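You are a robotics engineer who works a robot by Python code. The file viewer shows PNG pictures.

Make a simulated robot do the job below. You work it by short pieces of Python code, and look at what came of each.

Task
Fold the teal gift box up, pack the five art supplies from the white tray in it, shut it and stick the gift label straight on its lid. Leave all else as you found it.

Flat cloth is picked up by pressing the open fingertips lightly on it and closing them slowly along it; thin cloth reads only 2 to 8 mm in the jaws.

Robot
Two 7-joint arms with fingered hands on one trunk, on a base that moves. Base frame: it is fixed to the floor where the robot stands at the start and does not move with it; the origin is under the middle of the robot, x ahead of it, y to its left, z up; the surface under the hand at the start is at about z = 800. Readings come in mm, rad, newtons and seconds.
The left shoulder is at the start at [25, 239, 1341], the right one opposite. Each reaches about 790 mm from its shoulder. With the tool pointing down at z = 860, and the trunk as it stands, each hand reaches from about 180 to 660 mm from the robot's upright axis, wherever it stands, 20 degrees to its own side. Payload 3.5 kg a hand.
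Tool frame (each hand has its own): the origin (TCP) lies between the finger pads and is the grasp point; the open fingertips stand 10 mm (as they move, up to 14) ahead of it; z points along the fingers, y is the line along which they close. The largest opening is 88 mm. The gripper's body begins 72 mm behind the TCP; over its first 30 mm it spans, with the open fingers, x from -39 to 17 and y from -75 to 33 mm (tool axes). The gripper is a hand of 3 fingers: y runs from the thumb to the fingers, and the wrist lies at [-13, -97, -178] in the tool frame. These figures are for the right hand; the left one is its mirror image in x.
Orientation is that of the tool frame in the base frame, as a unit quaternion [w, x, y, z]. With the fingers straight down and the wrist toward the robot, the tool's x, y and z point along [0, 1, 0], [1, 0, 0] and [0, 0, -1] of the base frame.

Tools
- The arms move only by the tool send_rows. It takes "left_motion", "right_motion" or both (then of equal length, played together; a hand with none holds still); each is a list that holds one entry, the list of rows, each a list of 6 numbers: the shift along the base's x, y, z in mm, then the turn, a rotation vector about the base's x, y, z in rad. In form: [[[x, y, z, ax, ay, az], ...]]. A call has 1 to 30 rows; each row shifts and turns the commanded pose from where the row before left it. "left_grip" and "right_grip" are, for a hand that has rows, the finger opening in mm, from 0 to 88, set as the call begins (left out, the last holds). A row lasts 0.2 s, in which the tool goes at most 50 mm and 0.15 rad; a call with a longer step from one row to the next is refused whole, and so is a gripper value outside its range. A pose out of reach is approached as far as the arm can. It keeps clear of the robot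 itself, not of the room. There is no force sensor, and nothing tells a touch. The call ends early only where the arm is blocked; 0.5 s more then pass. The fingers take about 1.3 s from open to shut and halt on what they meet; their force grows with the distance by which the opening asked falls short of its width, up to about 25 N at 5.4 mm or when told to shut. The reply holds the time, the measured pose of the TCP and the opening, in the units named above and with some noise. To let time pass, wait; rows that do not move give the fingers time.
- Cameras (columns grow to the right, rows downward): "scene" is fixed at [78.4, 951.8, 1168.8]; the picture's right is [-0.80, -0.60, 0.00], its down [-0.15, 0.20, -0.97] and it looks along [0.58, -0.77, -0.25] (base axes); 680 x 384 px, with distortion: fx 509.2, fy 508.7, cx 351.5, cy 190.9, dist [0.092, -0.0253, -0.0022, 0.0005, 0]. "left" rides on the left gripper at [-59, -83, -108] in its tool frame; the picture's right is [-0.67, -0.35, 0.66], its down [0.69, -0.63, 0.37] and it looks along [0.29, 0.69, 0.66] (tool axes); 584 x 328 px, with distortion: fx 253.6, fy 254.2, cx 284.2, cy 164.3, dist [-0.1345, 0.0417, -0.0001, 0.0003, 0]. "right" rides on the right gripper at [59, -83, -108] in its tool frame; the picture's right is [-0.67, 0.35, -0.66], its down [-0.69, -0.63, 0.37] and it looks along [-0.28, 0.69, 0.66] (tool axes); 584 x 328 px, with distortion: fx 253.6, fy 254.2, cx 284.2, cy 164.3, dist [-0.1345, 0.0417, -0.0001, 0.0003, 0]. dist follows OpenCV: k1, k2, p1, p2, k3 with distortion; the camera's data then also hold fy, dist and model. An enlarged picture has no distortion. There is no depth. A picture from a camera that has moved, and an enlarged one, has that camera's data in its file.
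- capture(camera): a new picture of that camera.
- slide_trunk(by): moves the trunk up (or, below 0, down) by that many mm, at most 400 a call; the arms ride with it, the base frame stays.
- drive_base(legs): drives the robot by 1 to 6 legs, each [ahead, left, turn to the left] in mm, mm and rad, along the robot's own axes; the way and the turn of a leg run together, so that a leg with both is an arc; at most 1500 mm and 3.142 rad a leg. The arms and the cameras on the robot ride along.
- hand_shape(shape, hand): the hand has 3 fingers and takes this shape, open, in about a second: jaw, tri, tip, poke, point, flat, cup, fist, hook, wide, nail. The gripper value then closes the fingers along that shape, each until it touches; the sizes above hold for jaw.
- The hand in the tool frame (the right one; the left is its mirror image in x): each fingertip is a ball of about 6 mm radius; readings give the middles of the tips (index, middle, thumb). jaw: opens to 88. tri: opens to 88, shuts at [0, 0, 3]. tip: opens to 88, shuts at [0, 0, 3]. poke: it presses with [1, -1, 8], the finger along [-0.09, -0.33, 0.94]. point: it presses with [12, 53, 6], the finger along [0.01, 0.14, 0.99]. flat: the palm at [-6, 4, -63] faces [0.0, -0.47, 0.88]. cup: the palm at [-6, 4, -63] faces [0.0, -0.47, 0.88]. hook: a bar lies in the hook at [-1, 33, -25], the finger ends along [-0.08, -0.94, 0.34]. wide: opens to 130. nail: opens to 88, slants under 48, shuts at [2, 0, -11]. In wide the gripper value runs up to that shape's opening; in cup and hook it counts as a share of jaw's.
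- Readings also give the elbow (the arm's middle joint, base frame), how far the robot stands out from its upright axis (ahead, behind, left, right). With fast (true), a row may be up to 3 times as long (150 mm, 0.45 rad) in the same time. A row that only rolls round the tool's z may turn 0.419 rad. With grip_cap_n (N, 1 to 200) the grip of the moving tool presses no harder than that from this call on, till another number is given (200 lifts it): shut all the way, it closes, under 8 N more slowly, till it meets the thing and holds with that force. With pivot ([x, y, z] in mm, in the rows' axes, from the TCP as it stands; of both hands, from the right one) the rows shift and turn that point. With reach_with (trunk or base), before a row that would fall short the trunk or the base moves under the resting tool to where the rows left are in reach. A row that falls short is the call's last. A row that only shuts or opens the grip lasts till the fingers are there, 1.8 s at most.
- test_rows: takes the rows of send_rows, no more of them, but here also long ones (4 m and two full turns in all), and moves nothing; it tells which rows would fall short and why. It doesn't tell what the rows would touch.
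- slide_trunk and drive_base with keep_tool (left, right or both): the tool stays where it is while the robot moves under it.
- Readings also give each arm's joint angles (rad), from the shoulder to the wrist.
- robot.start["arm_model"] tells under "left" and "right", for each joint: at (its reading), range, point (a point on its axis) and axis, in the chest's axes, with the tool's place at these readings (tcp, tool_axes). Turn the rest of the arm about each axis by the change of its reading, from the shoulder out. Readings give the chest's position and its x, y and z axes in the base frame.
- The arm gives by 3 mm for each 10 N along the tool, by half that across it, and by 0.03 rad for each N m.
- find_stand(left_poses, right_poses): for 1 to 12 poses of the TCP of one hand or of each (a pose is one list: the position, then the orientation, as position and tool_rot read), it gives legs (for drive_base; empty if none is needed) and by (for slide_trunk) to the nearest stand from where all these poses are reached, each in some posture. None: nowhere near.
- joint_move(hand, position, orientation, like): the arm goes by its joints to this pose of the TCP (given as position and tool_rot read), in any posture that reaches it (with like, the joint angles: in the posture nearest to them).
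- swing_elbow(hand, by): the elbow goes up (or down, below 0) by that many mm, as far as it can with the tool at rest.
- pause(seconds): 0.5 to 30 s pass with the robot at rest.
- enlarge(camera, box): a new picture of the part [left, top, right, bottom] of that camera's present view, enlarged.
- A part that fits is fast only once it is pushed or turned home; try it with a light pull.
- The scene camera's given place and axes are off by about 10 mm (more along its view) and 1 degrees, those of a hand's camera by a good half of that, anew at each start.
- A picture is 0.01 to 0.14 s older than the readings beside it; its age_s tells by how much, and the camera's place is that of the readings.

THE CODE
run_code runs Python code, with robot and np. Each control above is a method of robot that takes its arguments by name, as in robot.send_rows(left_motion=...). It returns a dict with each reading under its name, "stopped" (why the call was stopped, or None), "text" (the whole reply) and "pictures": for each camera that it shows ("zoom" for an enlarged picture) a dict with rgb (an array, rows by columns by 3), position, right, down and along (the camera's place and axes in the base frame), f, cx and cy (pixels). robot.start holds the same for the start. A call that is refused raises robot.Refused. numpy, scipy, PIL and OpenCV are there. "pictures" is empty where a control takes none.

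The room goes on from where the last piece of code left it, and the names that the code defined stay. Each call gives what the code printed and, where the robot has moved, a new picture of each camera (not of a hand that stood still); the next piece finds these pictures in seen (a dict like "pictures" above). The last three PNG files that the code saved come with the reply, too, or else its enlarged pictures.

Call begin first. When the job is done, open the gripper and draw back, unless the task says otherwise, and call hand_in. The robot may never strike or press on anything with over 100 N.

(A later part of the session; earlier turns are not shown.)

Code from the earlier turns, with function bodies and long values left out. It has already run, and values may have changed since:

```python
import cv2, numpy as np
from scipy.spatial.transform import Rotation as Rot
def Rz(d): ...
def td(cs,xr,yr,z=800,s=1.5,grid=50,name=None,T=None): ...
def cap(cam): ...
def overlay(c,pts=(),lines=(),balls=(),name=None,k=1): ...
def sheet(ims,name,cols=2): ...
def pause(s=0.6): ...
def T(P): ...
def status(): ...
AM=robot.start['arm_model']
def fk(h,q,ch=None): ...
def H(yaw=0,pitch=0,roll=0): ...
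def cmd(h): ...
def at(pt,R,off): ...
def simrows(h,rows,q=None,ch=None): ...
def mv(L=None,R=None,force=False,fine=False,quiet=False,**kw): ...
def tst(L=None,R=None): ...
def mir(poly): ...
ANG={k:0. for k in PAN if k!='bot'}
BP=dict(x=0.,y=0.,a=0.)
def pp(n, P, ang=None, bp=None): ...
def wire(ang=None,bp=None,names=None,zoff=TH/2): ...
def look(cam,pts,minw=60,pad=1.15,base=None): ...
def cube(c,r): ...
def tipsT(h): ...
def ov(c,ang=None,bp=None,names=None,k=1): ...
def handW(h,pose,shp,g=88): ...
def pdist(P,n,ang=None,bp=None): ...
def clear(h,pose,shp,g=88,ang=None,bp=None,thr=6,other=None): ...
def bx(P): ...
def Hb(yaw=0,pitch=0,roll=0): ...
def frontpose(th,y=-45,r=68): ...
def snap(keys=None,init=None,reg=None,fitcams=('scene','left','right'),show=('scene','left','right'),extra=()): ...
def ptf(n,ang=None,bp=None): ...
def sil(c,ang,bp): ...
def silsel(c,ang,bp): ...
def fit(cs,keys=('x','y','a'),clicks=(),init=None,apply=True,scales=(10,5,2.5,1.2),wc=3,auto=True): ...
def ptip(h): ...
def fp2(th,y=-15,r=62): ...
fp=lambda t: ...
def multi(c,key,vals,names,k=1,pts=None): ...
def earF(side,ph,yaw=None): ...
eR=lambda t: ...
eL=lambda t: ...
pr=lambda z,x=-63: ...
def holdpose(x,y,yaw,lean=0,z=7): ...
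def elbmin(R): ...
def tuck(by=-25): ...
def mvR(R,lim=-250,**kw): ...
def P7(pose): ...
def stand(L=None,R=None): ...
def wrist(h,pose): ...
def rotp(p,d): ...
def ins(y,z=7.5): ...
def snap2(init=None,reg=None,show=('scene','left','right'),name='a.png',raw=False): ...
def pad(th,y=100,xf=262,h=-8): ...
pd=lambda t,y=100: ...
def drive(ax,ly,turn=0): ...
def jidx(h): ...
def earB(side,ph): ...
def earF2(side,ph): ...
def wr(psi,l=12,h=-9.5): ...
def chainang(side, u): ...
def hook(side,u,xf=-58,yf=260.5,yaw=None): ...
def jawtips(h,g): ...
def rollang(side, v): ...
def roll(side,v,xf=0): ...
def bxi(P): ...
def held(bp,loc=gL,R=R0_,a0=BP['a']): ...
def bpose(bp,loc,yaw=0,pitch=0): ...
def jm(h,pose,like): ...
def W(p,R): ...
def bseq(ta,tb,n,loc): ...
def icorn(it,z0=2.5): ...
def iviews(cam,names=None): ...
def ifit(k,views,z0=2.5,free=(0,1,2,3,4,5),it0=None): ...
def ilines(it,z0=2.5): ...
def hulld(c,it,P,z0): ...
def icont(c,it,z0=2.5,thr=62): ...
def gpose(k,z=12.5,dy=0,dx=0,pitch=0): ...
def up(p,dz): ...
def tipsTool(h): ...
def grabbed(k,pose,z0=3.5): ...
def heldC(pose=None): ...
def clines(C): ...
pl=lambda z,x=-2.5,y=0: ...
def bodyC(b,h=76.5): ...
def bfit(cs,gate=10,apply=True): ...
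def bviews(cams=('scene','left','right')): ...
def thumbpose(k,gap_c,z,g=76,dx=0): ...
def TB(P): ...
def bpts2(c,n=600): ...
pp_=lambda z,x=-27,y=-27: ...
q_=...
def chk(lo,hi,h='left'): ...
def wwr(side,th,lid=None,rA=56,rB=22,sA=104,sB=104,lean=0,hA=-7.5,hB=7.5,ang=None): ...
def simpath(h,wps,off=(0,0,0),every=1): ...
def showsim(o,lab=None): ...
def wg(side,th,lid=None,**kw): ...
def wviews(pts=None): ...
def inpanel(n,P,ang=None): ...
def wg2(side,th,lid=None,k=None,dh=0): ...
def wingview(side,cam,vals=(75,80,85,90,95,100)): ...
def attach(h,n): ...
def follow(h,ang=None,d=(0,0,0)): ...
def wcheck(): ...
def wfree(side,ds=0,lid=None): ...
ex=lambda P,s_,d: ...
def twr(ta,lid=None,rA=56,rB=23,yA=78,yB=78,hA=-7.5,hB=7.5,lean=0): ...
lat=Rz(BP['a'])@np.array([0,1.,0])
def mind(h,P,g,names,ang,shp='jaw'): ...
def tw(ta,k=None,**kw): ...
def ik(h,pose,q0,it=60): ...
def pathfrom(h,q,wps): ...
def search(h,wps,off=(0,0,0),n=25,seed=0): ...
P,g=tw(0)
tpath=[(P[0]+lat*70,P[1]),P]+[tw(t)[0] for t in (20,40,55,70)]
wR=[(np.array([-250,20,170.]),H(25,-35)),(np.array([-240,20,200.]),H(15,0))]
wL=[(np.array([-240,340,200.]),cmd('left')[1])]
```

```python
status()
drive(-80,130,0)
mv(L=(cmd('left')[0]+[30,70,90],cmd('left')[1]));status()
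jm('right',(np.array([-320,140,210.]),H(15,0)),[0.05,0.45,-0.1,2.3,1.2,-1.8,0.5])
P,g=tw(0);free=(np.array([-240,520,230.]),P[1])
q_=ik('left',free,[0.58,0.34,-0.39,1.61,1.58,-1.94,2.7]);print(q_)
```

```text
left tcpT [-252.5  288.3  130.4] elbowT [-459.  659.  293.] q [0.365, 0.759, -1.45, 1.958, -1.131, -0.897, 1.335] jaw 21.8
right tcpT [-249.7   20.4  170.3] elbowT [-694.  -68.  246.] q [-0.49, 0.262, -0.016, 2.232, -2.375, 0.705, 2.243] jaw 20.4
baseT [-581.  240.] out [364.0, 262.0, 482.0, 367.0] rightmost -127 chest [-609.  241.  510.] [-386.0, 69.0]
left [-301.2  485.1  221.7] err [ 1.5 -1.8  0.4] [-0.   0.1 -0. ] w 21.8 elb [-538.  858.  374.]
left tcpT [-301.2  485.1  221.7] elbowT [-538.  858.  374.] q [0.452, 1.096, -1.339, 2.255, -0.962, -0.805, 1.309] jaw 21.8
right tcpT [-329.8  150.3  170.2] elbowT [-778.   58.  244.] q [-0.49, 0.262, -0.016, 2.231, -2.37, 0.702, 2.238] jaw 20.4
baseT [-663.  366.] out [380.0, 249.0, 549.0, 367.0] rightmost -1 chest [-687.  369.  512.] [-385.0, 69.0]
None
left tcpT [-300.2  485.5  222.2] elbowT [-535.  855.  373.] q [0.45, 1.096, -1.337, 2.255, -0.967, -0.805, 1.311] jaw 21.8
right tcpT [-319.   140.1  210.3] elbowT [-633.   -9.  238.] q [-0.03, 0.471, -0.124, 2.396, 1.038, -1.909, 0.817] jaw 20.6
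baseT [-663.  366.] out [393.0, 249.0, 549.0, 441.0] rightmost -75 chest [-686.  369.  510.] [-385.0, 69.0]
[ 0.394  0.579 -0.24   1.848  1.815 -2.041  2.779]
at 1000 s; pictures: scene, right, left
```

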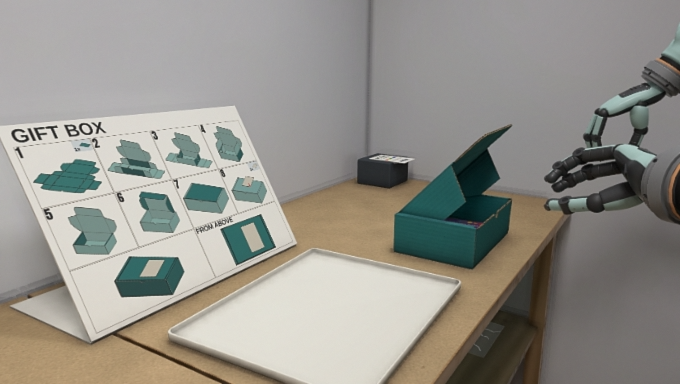

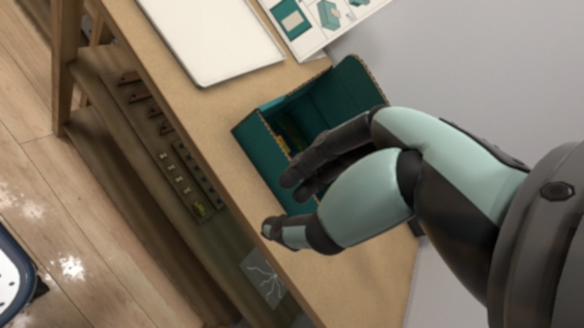

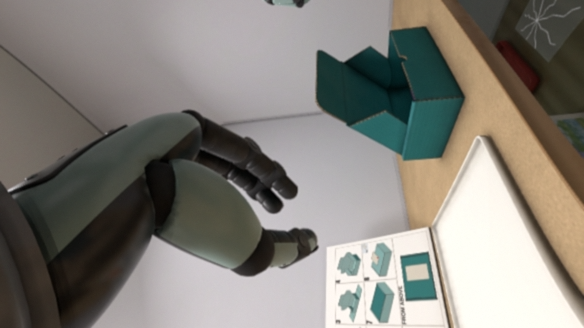

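```python
jm('left',free,q_.tolist())
drive(81,-151,0);status()
P,g=tw(0);tpath=[(P[0]+lat*70,P[1]),P]+[tw(t)[0] for t in (20,40,55,70)]
showsim(simpath('left',tpath));tst(L=tpath)
```

```text
None
left tcpT [-239.6  521.   230.3] elbowT [-509.  759.  282.] q [0.386, 0.569, -0.218, 1.862, 1.826, -2.072, 2.796] jaw 21.8
right tcpT [-318.6  140.   210.1] elbowT [-629.   -6.  239.] q [-0.026, 0.471, -0.122, 2.398, 1.044, -1.916, 0.826] jaw 20.6
baseT [-663.  366.] out [487.0, 249.0, 461.0, 442.0] rightmost -76 chest [-686.  368.  510.] [-385.0, 69.0]
left tcpT [-158.8  369.7  230.8] elbowT [-427.  603.  282.] q [0.384, 0.569, -0.218, 1.862, 1.824, -2.072, 2.796] jaw 21.8
right tcpT [-235.9  -10.9  212.3] elbowT [-547. -163.  238.] q [-0.028, 0.471, -0.124, 2.4, 1.044, -1.916, 0.827] jaw 20.6
baseT [-580.  216.] out [485.0, 257.0, 465.0, 438.0] rightmost -222 chest [-605.  218.  510.] [-385.0, 70.0]
   0 q [ 0.56  0.32 -0.36  1.64  1.57 -1.99  2.81] elb [-377.  524.  279.] ymin 524 short 0.0
   1 q [ 0.64  0.18 -0.44  1.55  1.44 -1.93  2.85] elb [-362.  478.  282.] ymin 478 short 0.0
   2 q [ 0.41  0.2  -0.53  1.79  0.91 -1.53  2.56] elb [-422.  492.  244.] ymin 480 short 0.0
   3 q [ 0.24  0.23 -0.65  1.82  0.37 -0.98  2.34] elb [-473.  507.  225.] ymin 495 short 0.0
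   4 q [ 0.15  0.21 -0.66  1.73 -0.02 -0.58  2.26] elb [-501.  500.  217.] ymin 500 short 0.0
   5 q [ 0.05  0.06 -0.54  1.55 -0.47 -0.11  2.13] elb [-531.  461.  209.] ymin 461 short 0.0
pred left elbow end [-531.  461.  209.] min y 461.0 min z 209.0 q [ 0.05  0.06 -0.54  1.55 -0.47 -0.11  2.13] short 0.0 
every row is in reach
left fingertips at the last pose, as now bent (base frame): [[444.0, 127.0, 971.0], [442.0, 128.0, 957.0], [414.0, 111.0, 967.0]]
at 1006 s; pictures: scene, right, left
```

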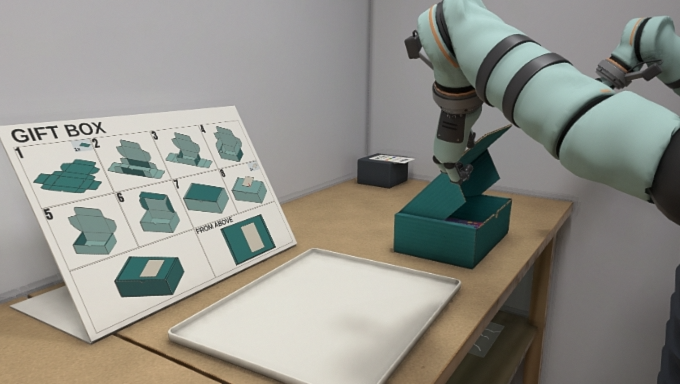

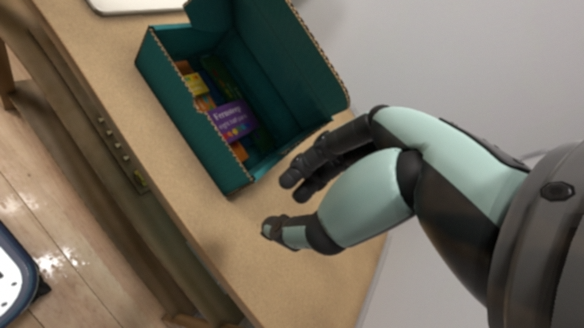

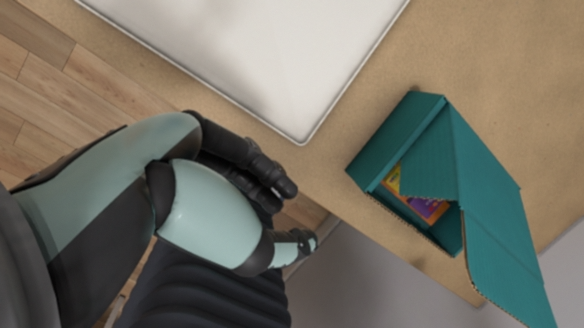

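```python
P,g=tw(0)
mv(L=[(P[0]+lat*70,P[1]),(P[0]+lat*42,P[1])],lg=46,step=20,fine=True);pause(0.5)
vs=bviews();bfit(vs)
cS=look('scene',bx(cube([-40,40,190],[70,110,60])));c=cap('left');cr=cap('right')
B_=T(tipsT('left'))
sheet([overlay(cS,lines=wire(),balls=B_),overlay(c,lines=wire(),balls=B_),overlay(cr,lines=wire(),balls=B_),ov(vs[0])],'a.png',cols=2)
```

```text
left [-115.2  232.9  217. ] err [ 0.1 -1.4  0.5] [ 0.1 -0.   0. ] w 44.8 elb [-368.  509.  280.]
bfit [-56.1 109.2   0.6] d [ 1.3 -3.7 -0.3] med 0.73 [345, 167, 75]
at 1009 s; pictures: scene, right, left, a.png
```

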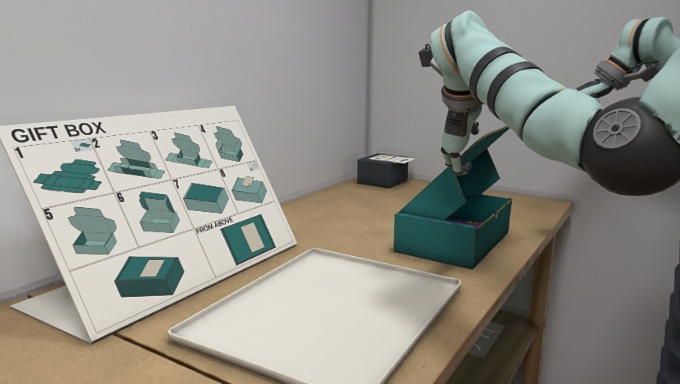

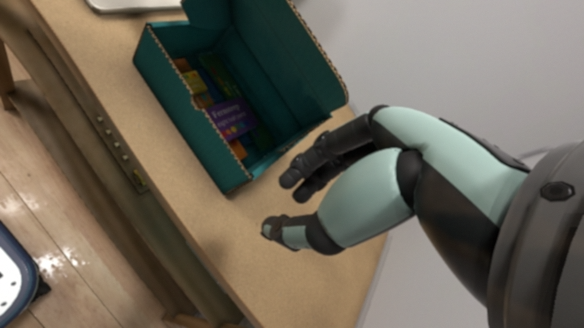

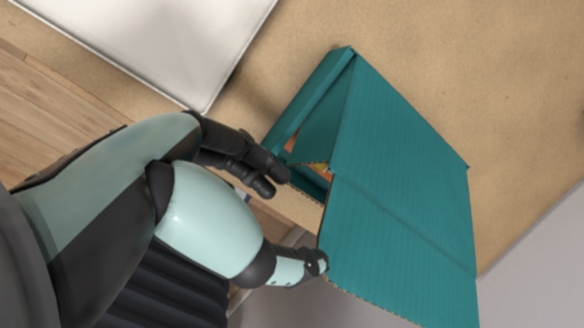

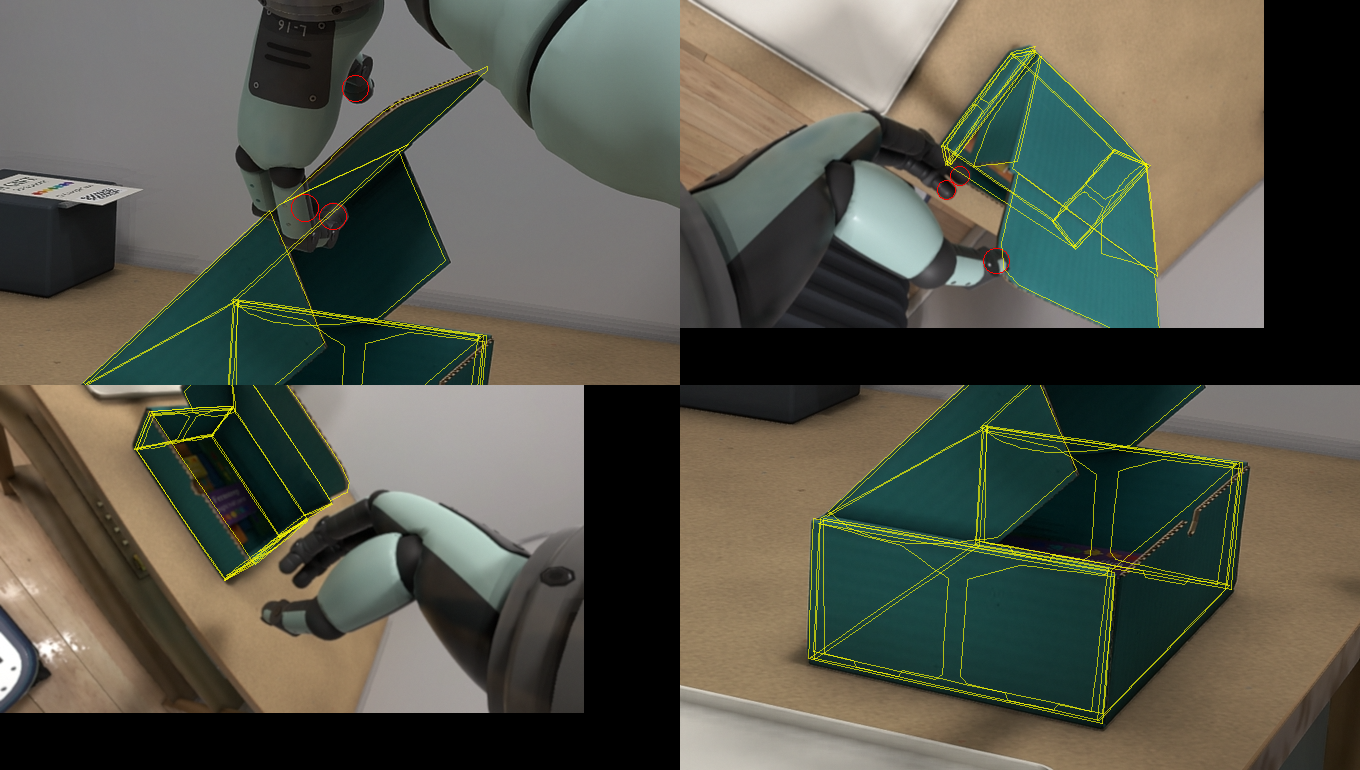

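```python
BP.update(x=-56.7,y=111.5,a=0.7);ANG.update(B=89,lid=43.9,F=87.5)
P,g=tw(0)
mv(L=[(P[0]+lat*20,P[1]),P],step=10)
mv(L=P,lg=25.5);pause(0.6)
mv(L=[tw(t)[0] for t in np.arange(4,41,6)],step=8,astep=0.11);ANG['tuck']=40
reg=bx(cube([-30,20,150],[90,120,90]))
c1=ov(look('scene',reg));c2=ov(cap('right'))
mv(L=[tw(t)[0] for t in np.arange(46,71,6)],step=8,astep=0.11);ANG['tuck']=70
sheet([c1,c2,ov(look('scene',reg)),ov(cap('right')),ov(cap('left'))],'a.png',cols=2)
```

```text
left [-110.1  190.7  216.6] err [ 1.7 -0.4  0.2] [0.2 0.1 0.2] w 44.8 elb [-357.  481.  286.]
left [-109.3  190.5  215.4] err [ 2.5 -0.6 -1. ] [-0.   0.2  0.3] w 19.9 elb [-354.  479.  286.]
left [-122.1  190.2  188.7] err [ 0.8 -0.8  0. ] [-0.2  0.3  0.1] w 27.1 elb [-467.  505.  227.]
left [-117.9  189.8  168.4] err [ 1.  -1.2  1.1] [-0.5  0.7 -0.1] w 22.3 elb [-523.  463.  211.]
at 1018 s; pictures: scene, left, a.png
```

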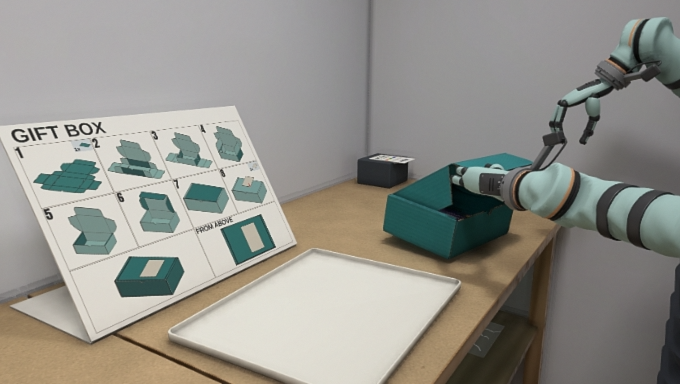

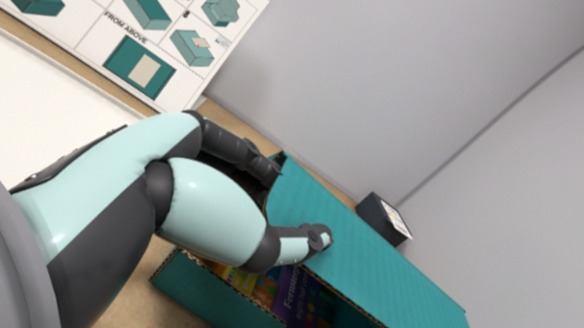

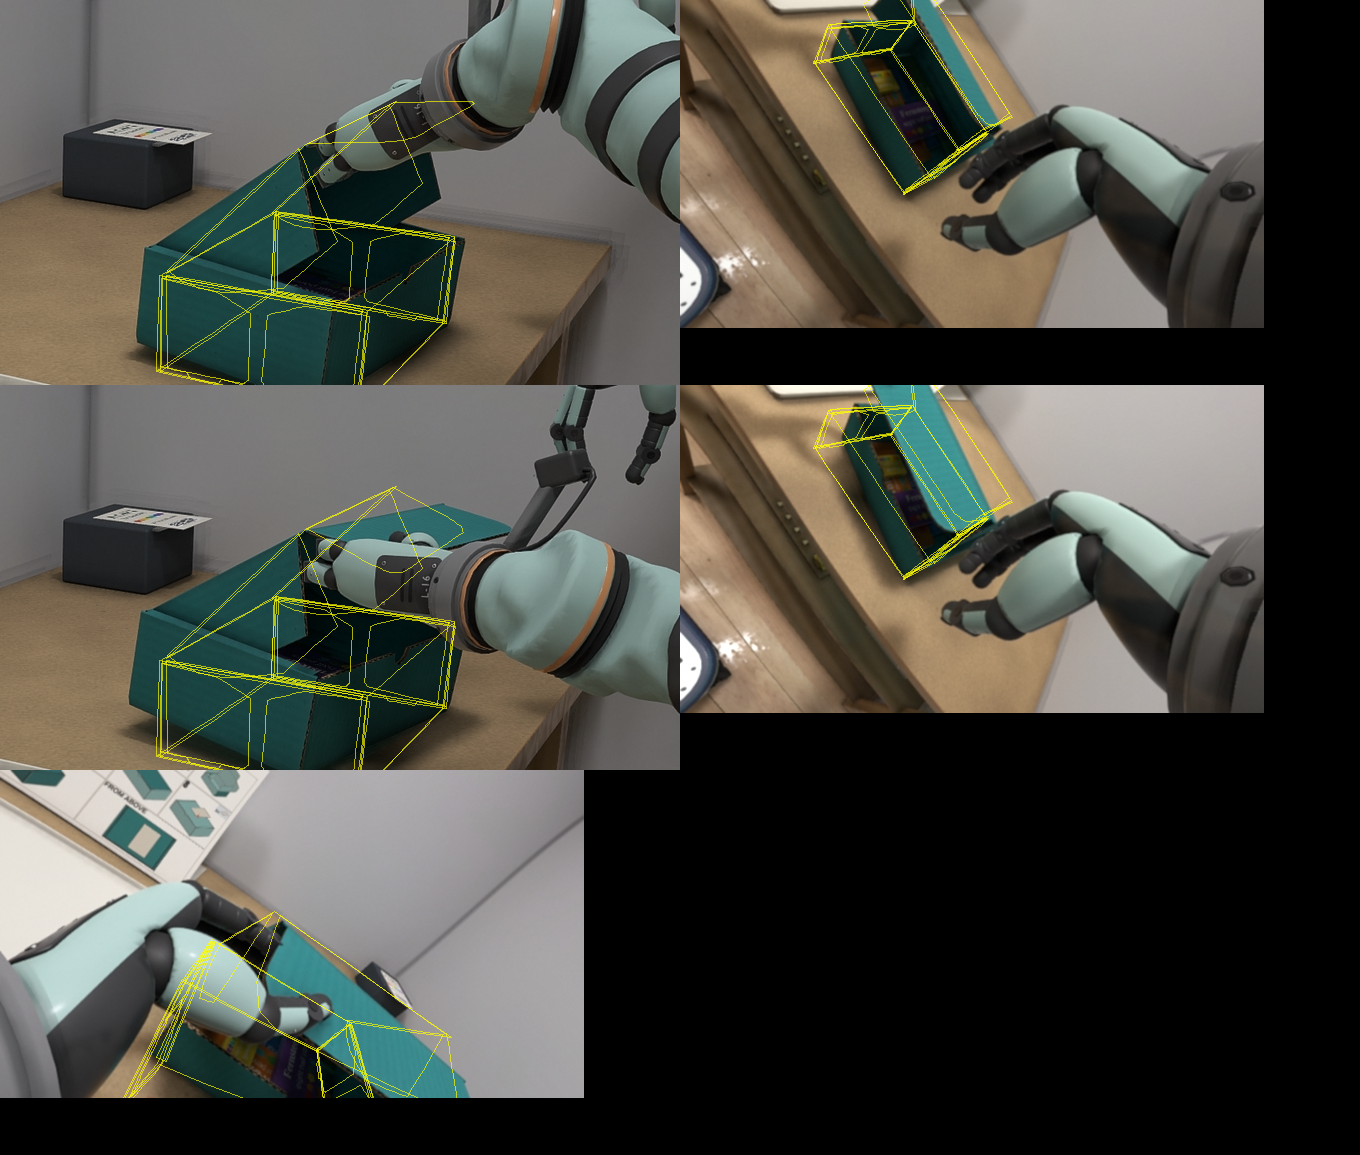

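```python
ims=[]
for seg in ((64,58,52,46),(40,34,28),(22,16)):
    mv(L=[tw(t)[0] for t in seg],step=5,astep=0.06);pause(0.5)
    ims+= [look('scene',bx(cube([-10,20,110],[110,130,120]))),cap('left')]
sheet(ims,'a.png',cols=2)
```

```text
left [-121.7  190.8  182.8] err [ 1.3 -0.2 -1.5] [-0.2  0.1  0.5] w 22.3 elb [-473.  512.  226.]
left [-119.6  193.8  197.8] err [2.  2.8 0.3] [-0.1 -0.1  0.1] w 22.0 elb [-437.  505.  242.]
left [-116.2  190.2  206. ] err [ 2.4 -0.8 -0.1] [ 0.2 -0.2  0.4] w 21.2 elb [-402.  493.  257.]
at 1025 s; pictures: scene, left, a.png
```

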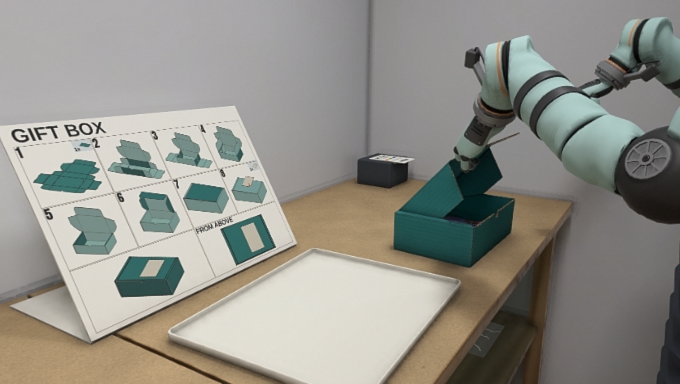

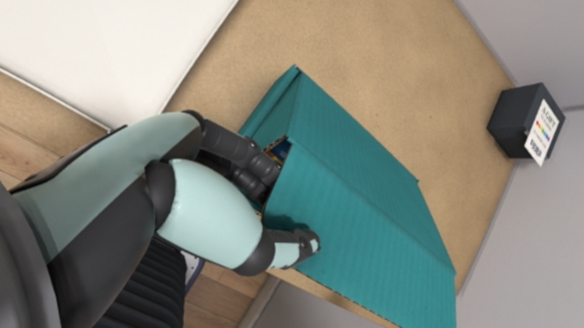

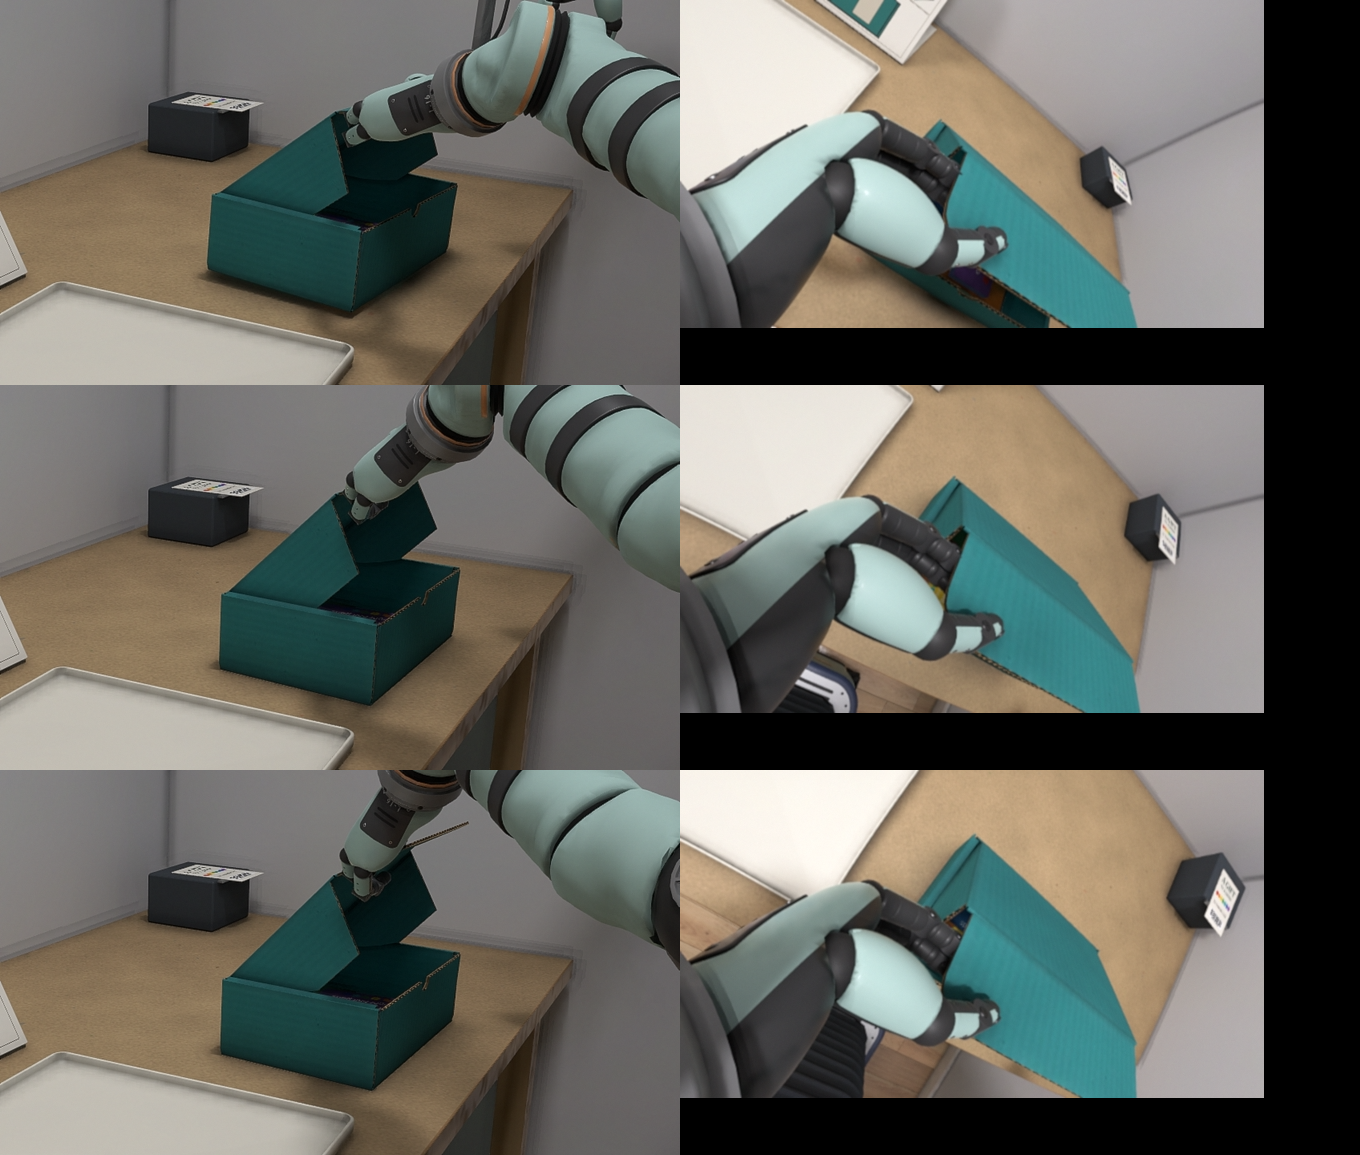

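```python
p,R=cmd('left')
mv(L=(p,R),lg=44);pause(0.6)
mv(L=[(p+lat*45,R),(p+lat*90+[-20,0,10],R)],step=12);pause(0.5)
vs=bviews();bfit(vs,gate=15)
ANG['tuck']=20
cS=look('scene',bx(cube([-10,0,130],[100,120,110])));c=cap('left');cr=cap('right');zr=look('right',bx(cube([0,0,30],[76,110,30])))
sheet([ov(cS),cS,ov(c),ov(cr),zr],'a.png',cols=2)
```

```text
left [-116.5  189.8  205.9] err [ 2.1 -1.2 -0.2] [ 0.4 -0.3  0.3] w 43.5 elb [-402.  493.  257.]
left [-137.6  280.6  215.2] err [ 2.4 -0.4 -0.9] [ 0.4 -0.4  0.6] w 44.1 elb [-434.  563.  255.]
bfit [-54.6 100.5  -1.9] d [  2.1 -11.   -2.6] med 1.09 [325, 123, 160]
at 1030 s; pictures: scene, left, a.png
```

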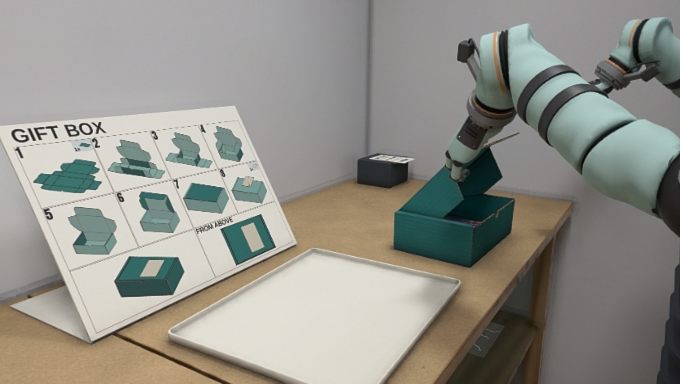

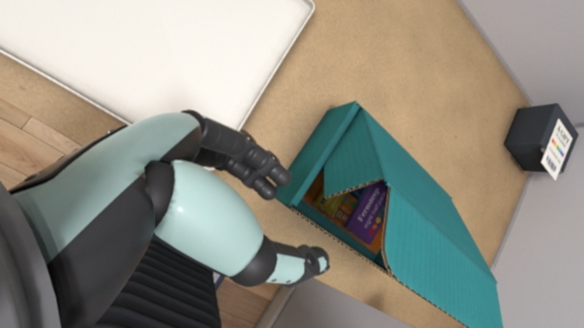

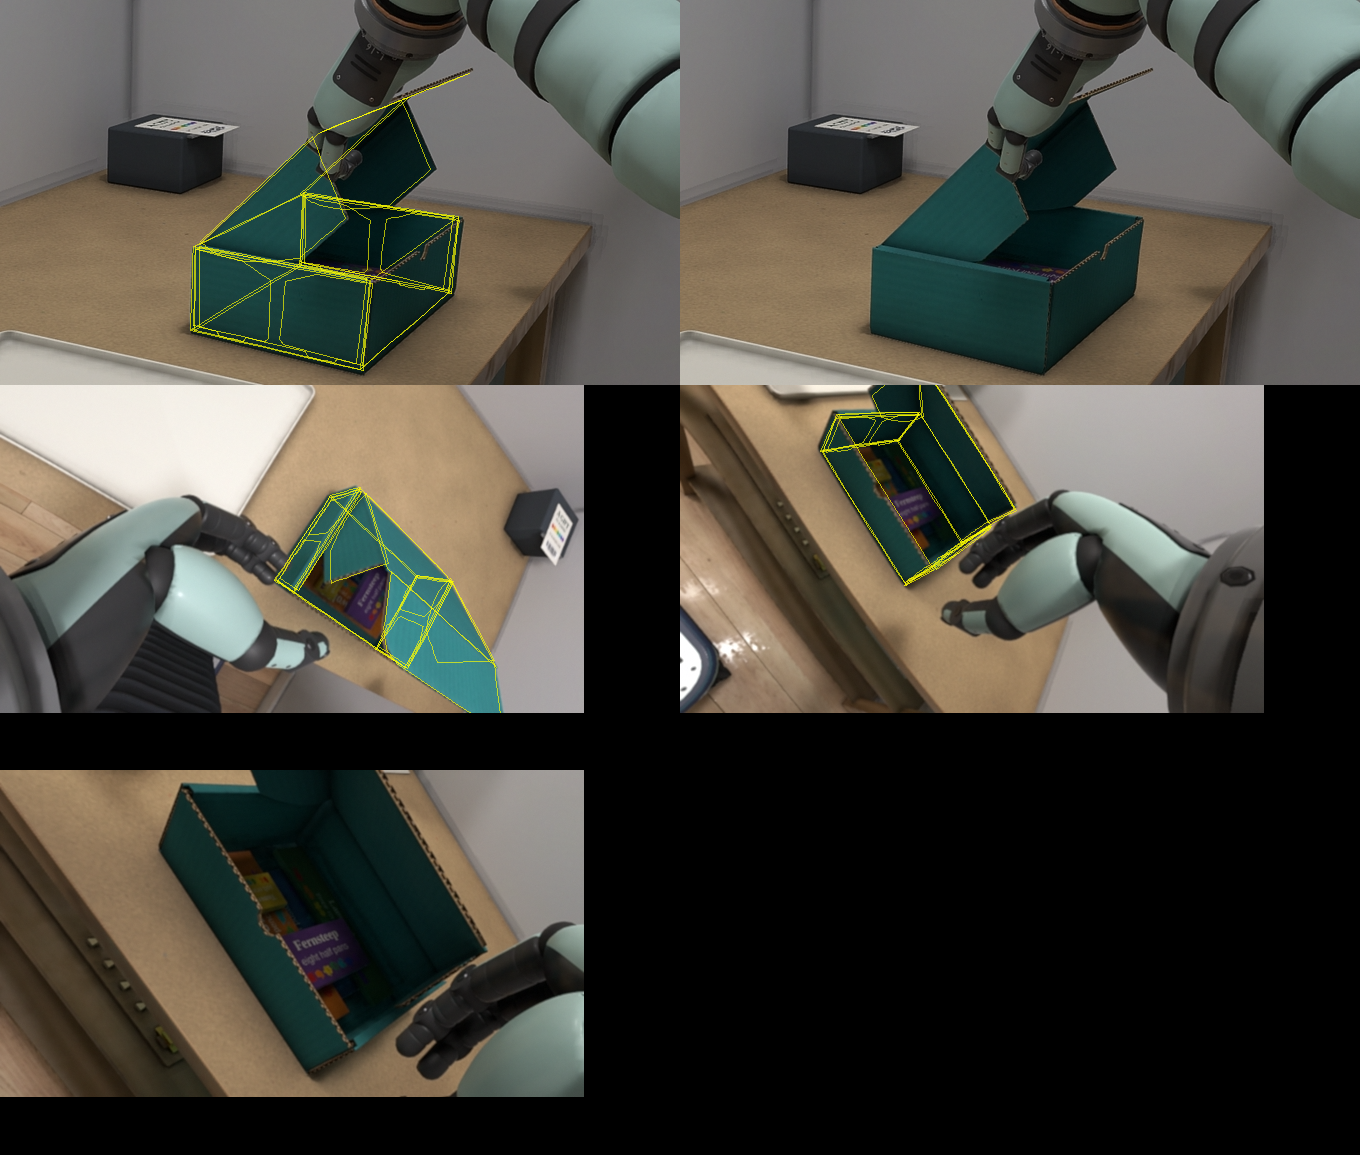

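```python
BP.update(x=-55.6,y=102.5,a=-2.2);ANG.update(tuck=18.5)
def tk(ta,phi,r=50,sF=108,pmax=12,y=0,hT=-7.5,hF=-7.5):
    A={'tuck':ta,'lid':180-phi-ANG['B']}
    PT_=pp('tuck',[299.5+r,y,hT],A);PF=pp('lid',[151.5+sF,y,hF],A)
    v=bxi(PF)-bxi(PT_);pitch=min(pmax,np.degrees(np.arctan2(-v[2],v[0])));g=float(min(84,np.linalg.norm(v)-12))
    return at(PT_,Hb(0,pitch),jawtips('right',g)[1]),g,A
seq=[(18.5,47),(27,40),(36,35),(46,34),(56,34),(66,34),(76,34),(86,33),(96,32),(106,31),(106,26),(105,21)]
for ta,ph in seq:
    P,g,A=tk(ta,ph);print(ta,ph,P[0].round(),round(g),'tip',bxi(pp('tuck',[368,0,-1.5],A)).round(),clear('right',P,'jaw',g,{**ANG,**A},thr=7,other=handW('left',cmd('left'),'jaw',44)))
P=tk(18.5,47)[0]
wp=[(np.array([-200,80,270.]),Hb(0,5)),up(P,35)]+[tk(*s)[0] for s in seq]
showsim(simpath('right',wp))
bright=lambda c,k=2.2:{**c,'rgb':np.clip(255*(c['rgb']/255.)**(1/k),0,255).astype(np.uint8)}
I=td(bright(look('left',bx(cube([-40,0,30],[40,100,10])))),(-90,30),(-125,125),z=35,s=2.3,T=TB,grid=20);I2=td(bright(zr),(-90,90),(-125,125),z=22,s=2.3,T=TB,grid=20)
sheet([I,I2],'a.png',cols=2)
```

```text
18.5 47 [-75. 103. 208.] 79 tip [-83.  -0. 219.] thumb-tuck:1
27 40 [-94. 104. 183.] 79 tip [-102.   -0.  189.] thumb-tuck:1
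36 35 [-105.  104.  161.] 78 tip [-112.   -0.  162.] index-lid:4 middle-lid:4 thumb-tuck:1
46 34 [-107.  104.  152.] 77 tip [-113.    0.  147.] index-lid:-0 middle-lid:-0 thumb-tuck:1
56 34 [-107.  104.  148.] 75 tip [-109.   -0.  135.] index-lid:-1 middle-lid:-1 thumb-tuck:1
66 34 [-106.  104.  144.] 72 tip [-104.   -0.  125.] index-lid:-1 middle-lid:-1 thumb-tuck:1
76 34 [-104.  104.  140.] 68 tip [-97.  -0. 115.] index-lid:-1 middle-lid:-1 thumb-tuck:1
86 33 [-102.  104.  134.] 64 tip [-89.  -0. 104.] index-lid:-1 middle-lid:-1 thumb-tuck:1
96 32 [-100.  104.  129.] 60 tip [-80.  -0.  95.] index-lid:-1 middle-lid:-1 thumb-tuck:0
106 31 [-97. 104. 125.] 55 tip [-69.  -0.  87.] index-lid:-1 middle-lid:-1 thumb-tuck:0
106 26 [-101.  104.  114.] 55 tip [-69.  -0.  75.] index-lid:-1 middle-lid:-1 thumb-tuck:0
105 21 [-104.  104.  103.] 55 tip [-70.  -0.  62.] index-lid:-1 middle-lid:-1 thumb-F:-0 thumb-tuck:0
   0 q [ 0.33  0.03 -0.27  2.29  1.15 -2.82  1.61] elb [-442.  -20.  232.] ymin -144 short 0.0
   1 q [ 0.7   0.22 -0.33  1.65  1.06 -2.27  1.41] elb [-342.  -54.  299.] ymin -57 short 0.0
   2 q [ 0.65  0.24 -0.39  1.61  0.97 -2.11  1.34] elb [-352.  -62.  291.] ymin -62 short 0.0
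   3 q [ 0.58  0.25 -0.43  1.66  0.93 -2.06  1.34] elb [-371.  -69.  276.] ymin -69 short 0.0
   4 q [ 0.53  0.26 -0.47  1.67  0.88 -1.99  1.33] elb [-384.  -74.  268.] ymin -74 short 0.0
   5 q [ 0.49  0.28 -0.51  1.71  0.79 -1.9   1.32] elb [-394.  -82.  263.] ymin -82 short 0.0
   6 q [ 0.45  0.32 -0.56  1.75  0.67 -1.78  1.32] elb [-406.  -92.  259.] ymin -92 short 0.0
   7 q [ 0.42  0.35 -0.61  1.79  0.54 -1.67  1.33] elb [-416. -102.  255.] ymin -102 short 0.0
   8 q [ 0.39  0.37 -0.66  1.81  0.39 -1.56  1.35] elb [-425. -110.  253.] ymin -110 short 0.0
   9 q [ 0.35  0.4  -0.72  1.81  0.21 -1.43  1.4 ] elb [-437. -118.  250.] ymin -118 short 0.0
   10 q [ 0.32  0.42 -0.78  1.79  0.   -1.32  1.48] elb [-447. -123.  248.] ymin -123 short 0.0
   11 q [ 0.29  0.42 -0.82  1.76 -0.22 -1.22  1.58] elb [-456. -125.  244.] ymin -125 short 0.0
   12 q [ 0.26  0.42 -0.86  1.71 -0.41 -1.15  1.69] elb [-466. -124.  240.] ymin -124 short 0.0
   13 q [ 0.24  0.4  -0.88  1.65 -0.6  -1.1   1.81] elb [-475. -120.  237.] ymin -120 short 0.0
at 1030 s; pictures: a.png
```

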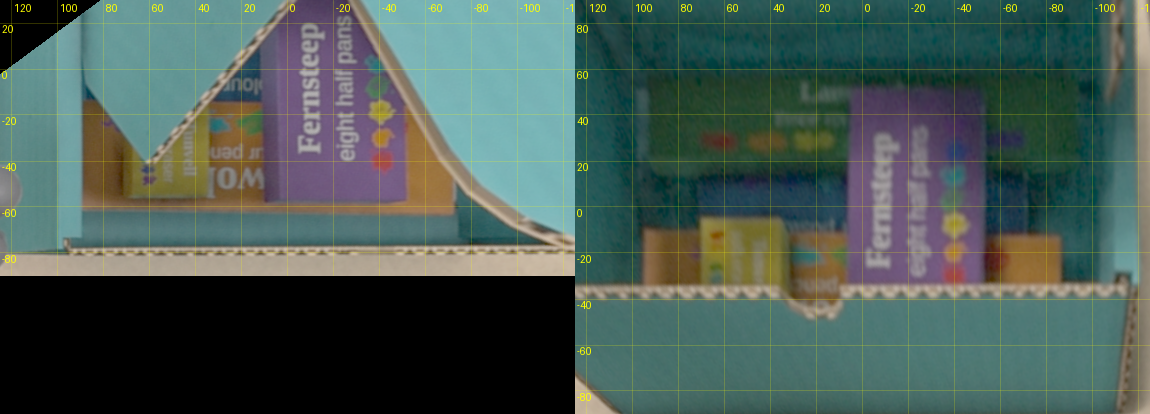

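```python
P,g,A=tk(18.5,47)
wp=[(np.array([-205,0,258.]),H(12,-12)),(np.array([-130,60,262.]),Hb(4,-3)),up(P,35),up(P,8)]
for a_,b_ in zip([cmd('right')]+wp[:-1],wp):
    for t in (0.5,1): print(clear('right',(a_[0]*(1-t)+b_[0]*t,b_[1]),'jaw',g,thr=12),end=' | ')
showsim(simpath('right',wp))
mvR(wp,rg=g,step=20,fine=True);pause(0.5)
def tviews(extra=()):
    B_=T(tipsT('right'));cS=look('scene',bx(cube([-30,0,130],[100,120,100])));c=cap('left');cr=cap('right')
    sheet([overlay(cS,lines=wire(),balls=B_),overlay(c,lines=wire(),balls=B_),overlay(cr,lines=wire(),balls=B_),cS]+list(extra),'a.png',cols=2)
tviews()
```

```text
|  |  |  |  |  |  | thumb-tuck:7 |    0 q [ 0.02  0.42 -0.1   2.45  0.9  -1.8   0.81] elb [-534. -148.  235.] ymin -156 short 0.0
   1 q [ 0.38  0.2  -0.23  2.13  0.83 -2.18  1.14] elb [-423.  -68.  244.] ymin -130 short 0.0
   2 q [ 0.65  0.05 -0.17  1.65  0.89 -2.31  1.25] elb [-356.  -11.  285.] ymin -52 short 0.0
   3 q [ 0.62  0.08 -0.23  1.62  0.84 -2.19  1.21] elb [-364.  -23.  278.] ymin -23 short 0.0
right [-74.1 102.  216.5] err [ 0.5 -1.2  0.4] [-0.1  0.3  0.2] w 80.4 elb [-348.  -56.  294.]
at 1036 s; pictures: scene, right, a.png
```

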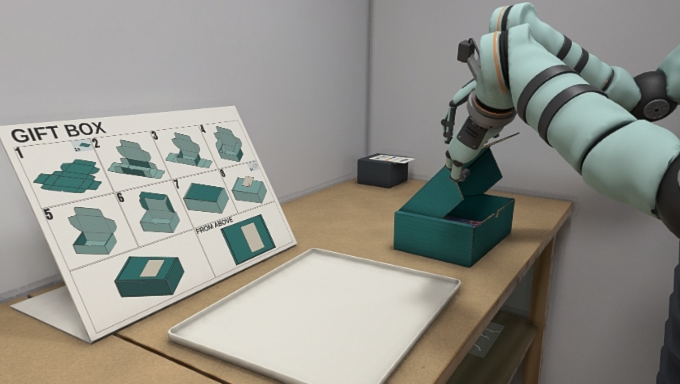

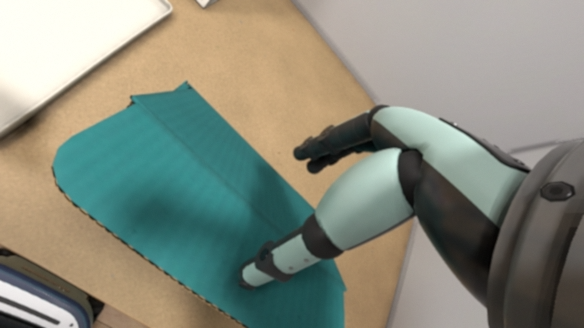

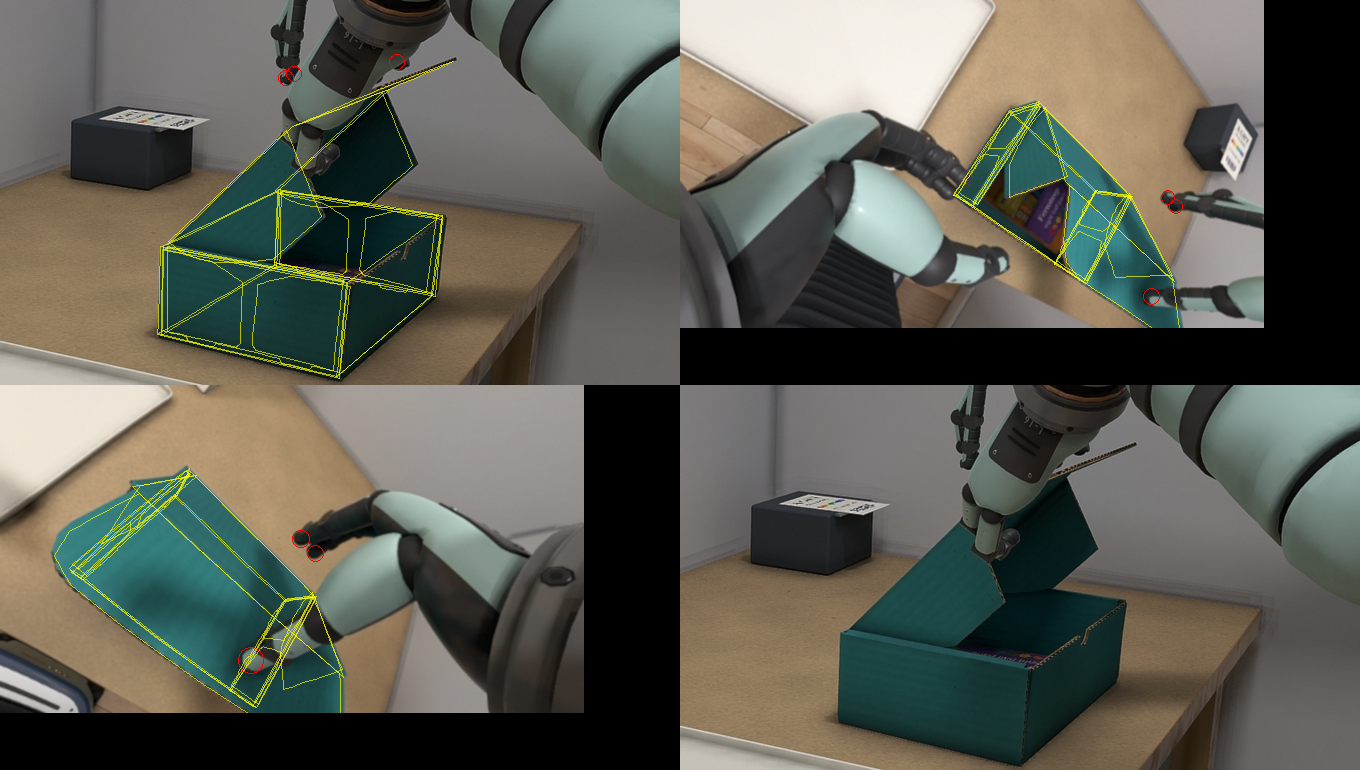

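```python
p,R=cmd('left');wl=(np.array([-265,330,170.]),Rz(25)@R)
showsim(simpath('left',[wl]));mv(L=wl)
def runtk(seq,**kw):
    for i,(ta,ph) in enumerate(seq):
        P,g,A=tk(ta,ph,**kw);mv(R=P,rg=g,step=7,astep=0.07,quiet=i<len(seq)-1)
    ANG.update(A)
runtk([(18.5,47),(27,40),(36,35),(46,34)]);pause(0.5)
tviews()
```

```text
0 q [-0.24  0.4  -0.48  2.38  0.63 -1.55  2.87] elb [-621.  558.  231.] ymin 558 short 0.0
left [-264.4  327.9  169.9] err [ 0.6 -2.1 -0.1] [-0.  -0.   0.1] w 44.0 elb [-640.  509.  224.]
right [-107.7  105.2  153.2] err [-0.5  0.7  1.1] [ 0.2  0.4 -0. ] w 75.4 elb [-392.  -77.  261.]
at 1043 s; pictures: scene, right, left, a.png
```

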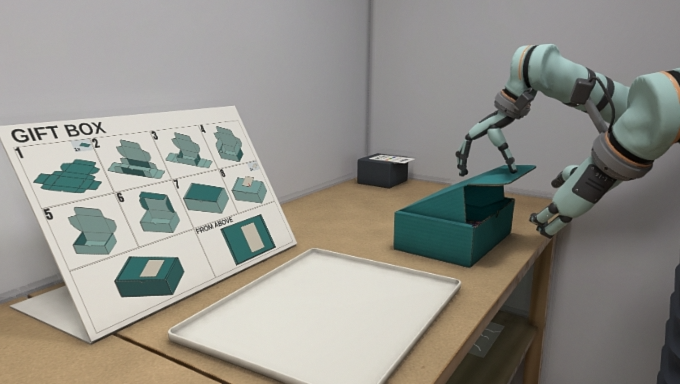

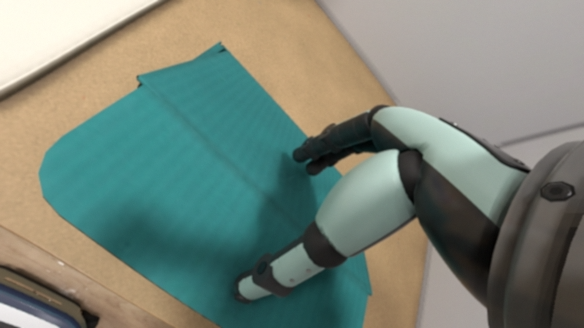

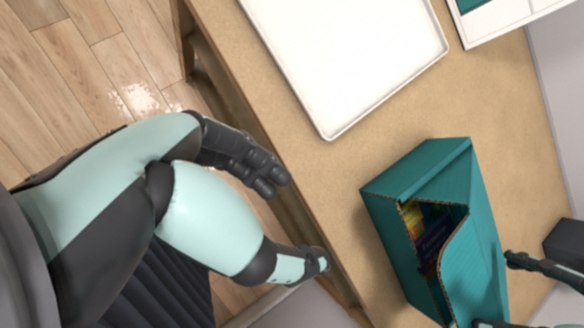

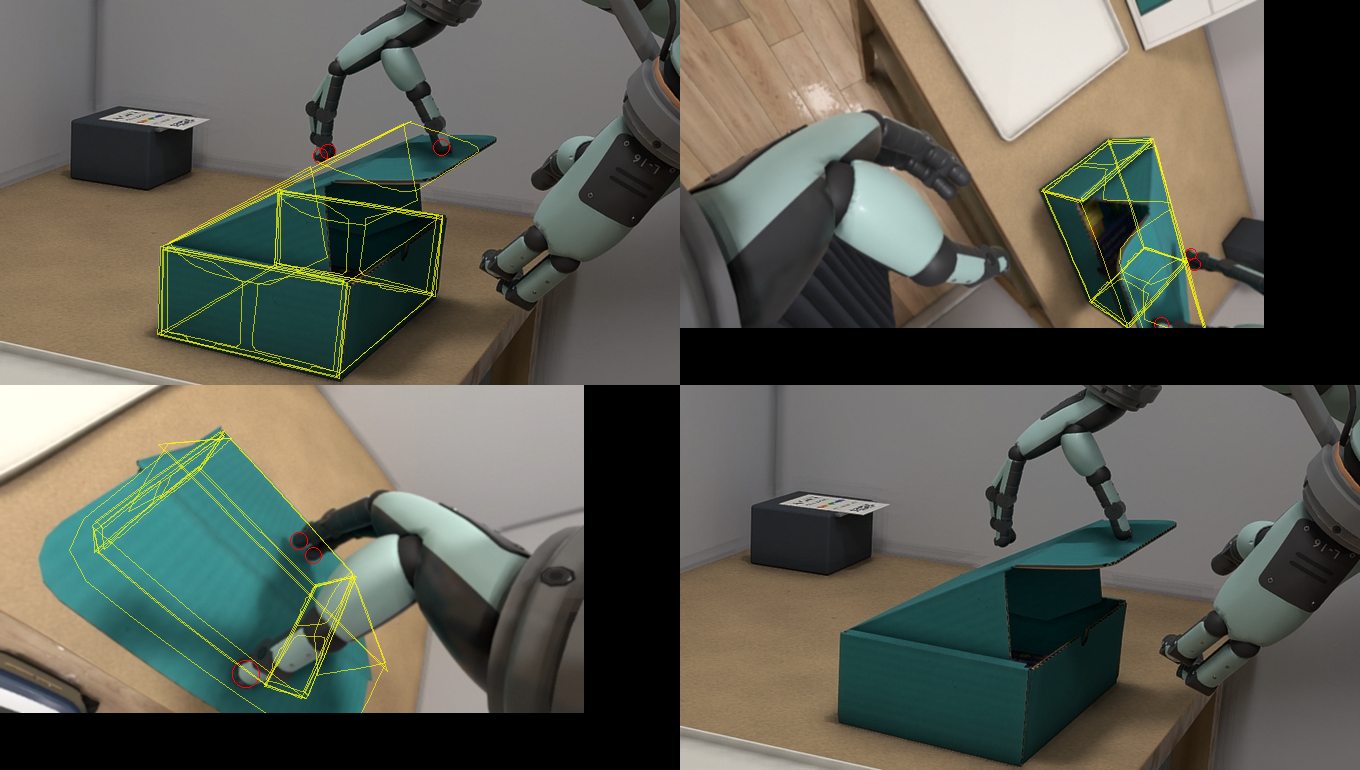

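```python
p,R=cmd('right')
mv(R=[(p+[0,0,15],R),(p+[0,0,50],R),(p+[-20,0,80],R)],step=8);pause(1)
cS=look('scene',bx(cube([-30,0,130],[100,120,100])));c=cap('left');cr=cap('right')
ANG.update(tuck=19,lid=180-40-ANG['B'])
sheet([ov(cS),cS,ov(c),ov(cr)],'a.png',cols=2)
def holdL(z=85,x=-10,pitch=-15,y=113): return at(bx([x,y,z]),Hb(-90,pitch),ptip('left'))
HL=holdL();print(HL[0],clear('left',HL,'point',thr=10))
wl=[(np.array([-200,350,180.]),Hb(-75,-15)),(HL[0]+[0,25,50],HL[1]),HL]
showsim(simpath('left',wl))
```

```text
right [-127.   103.9  232.6] err [ 0.2 -0.6  0.5] [0.1 0.1 0.2] w 77.3 elb [-377.  -68.  271.]
[-47.303 266.367  70.8  ] index-IL:4 index-SL:4 index-tL:2 index-wL:-1
   0 q [ 1.49  1.07 -2.16  1.92  0.67  0.27  0.46] elb [-316.  644.  548.] ymin 522 short 0.0
   1 q [ 1.38  0.33 -2.4   0.62  0.23  1.2   0.7 ] elb [-256.  466.  442.] ymin 466 short 0.0
   2 q [ 1.31  0.23 -2.4   0.54  0.24  1.16  0.7 ] elb [-265.  444.  413.] ymin 439 short 25.0
at 1047 s; pictures: scene, right, a.png
```

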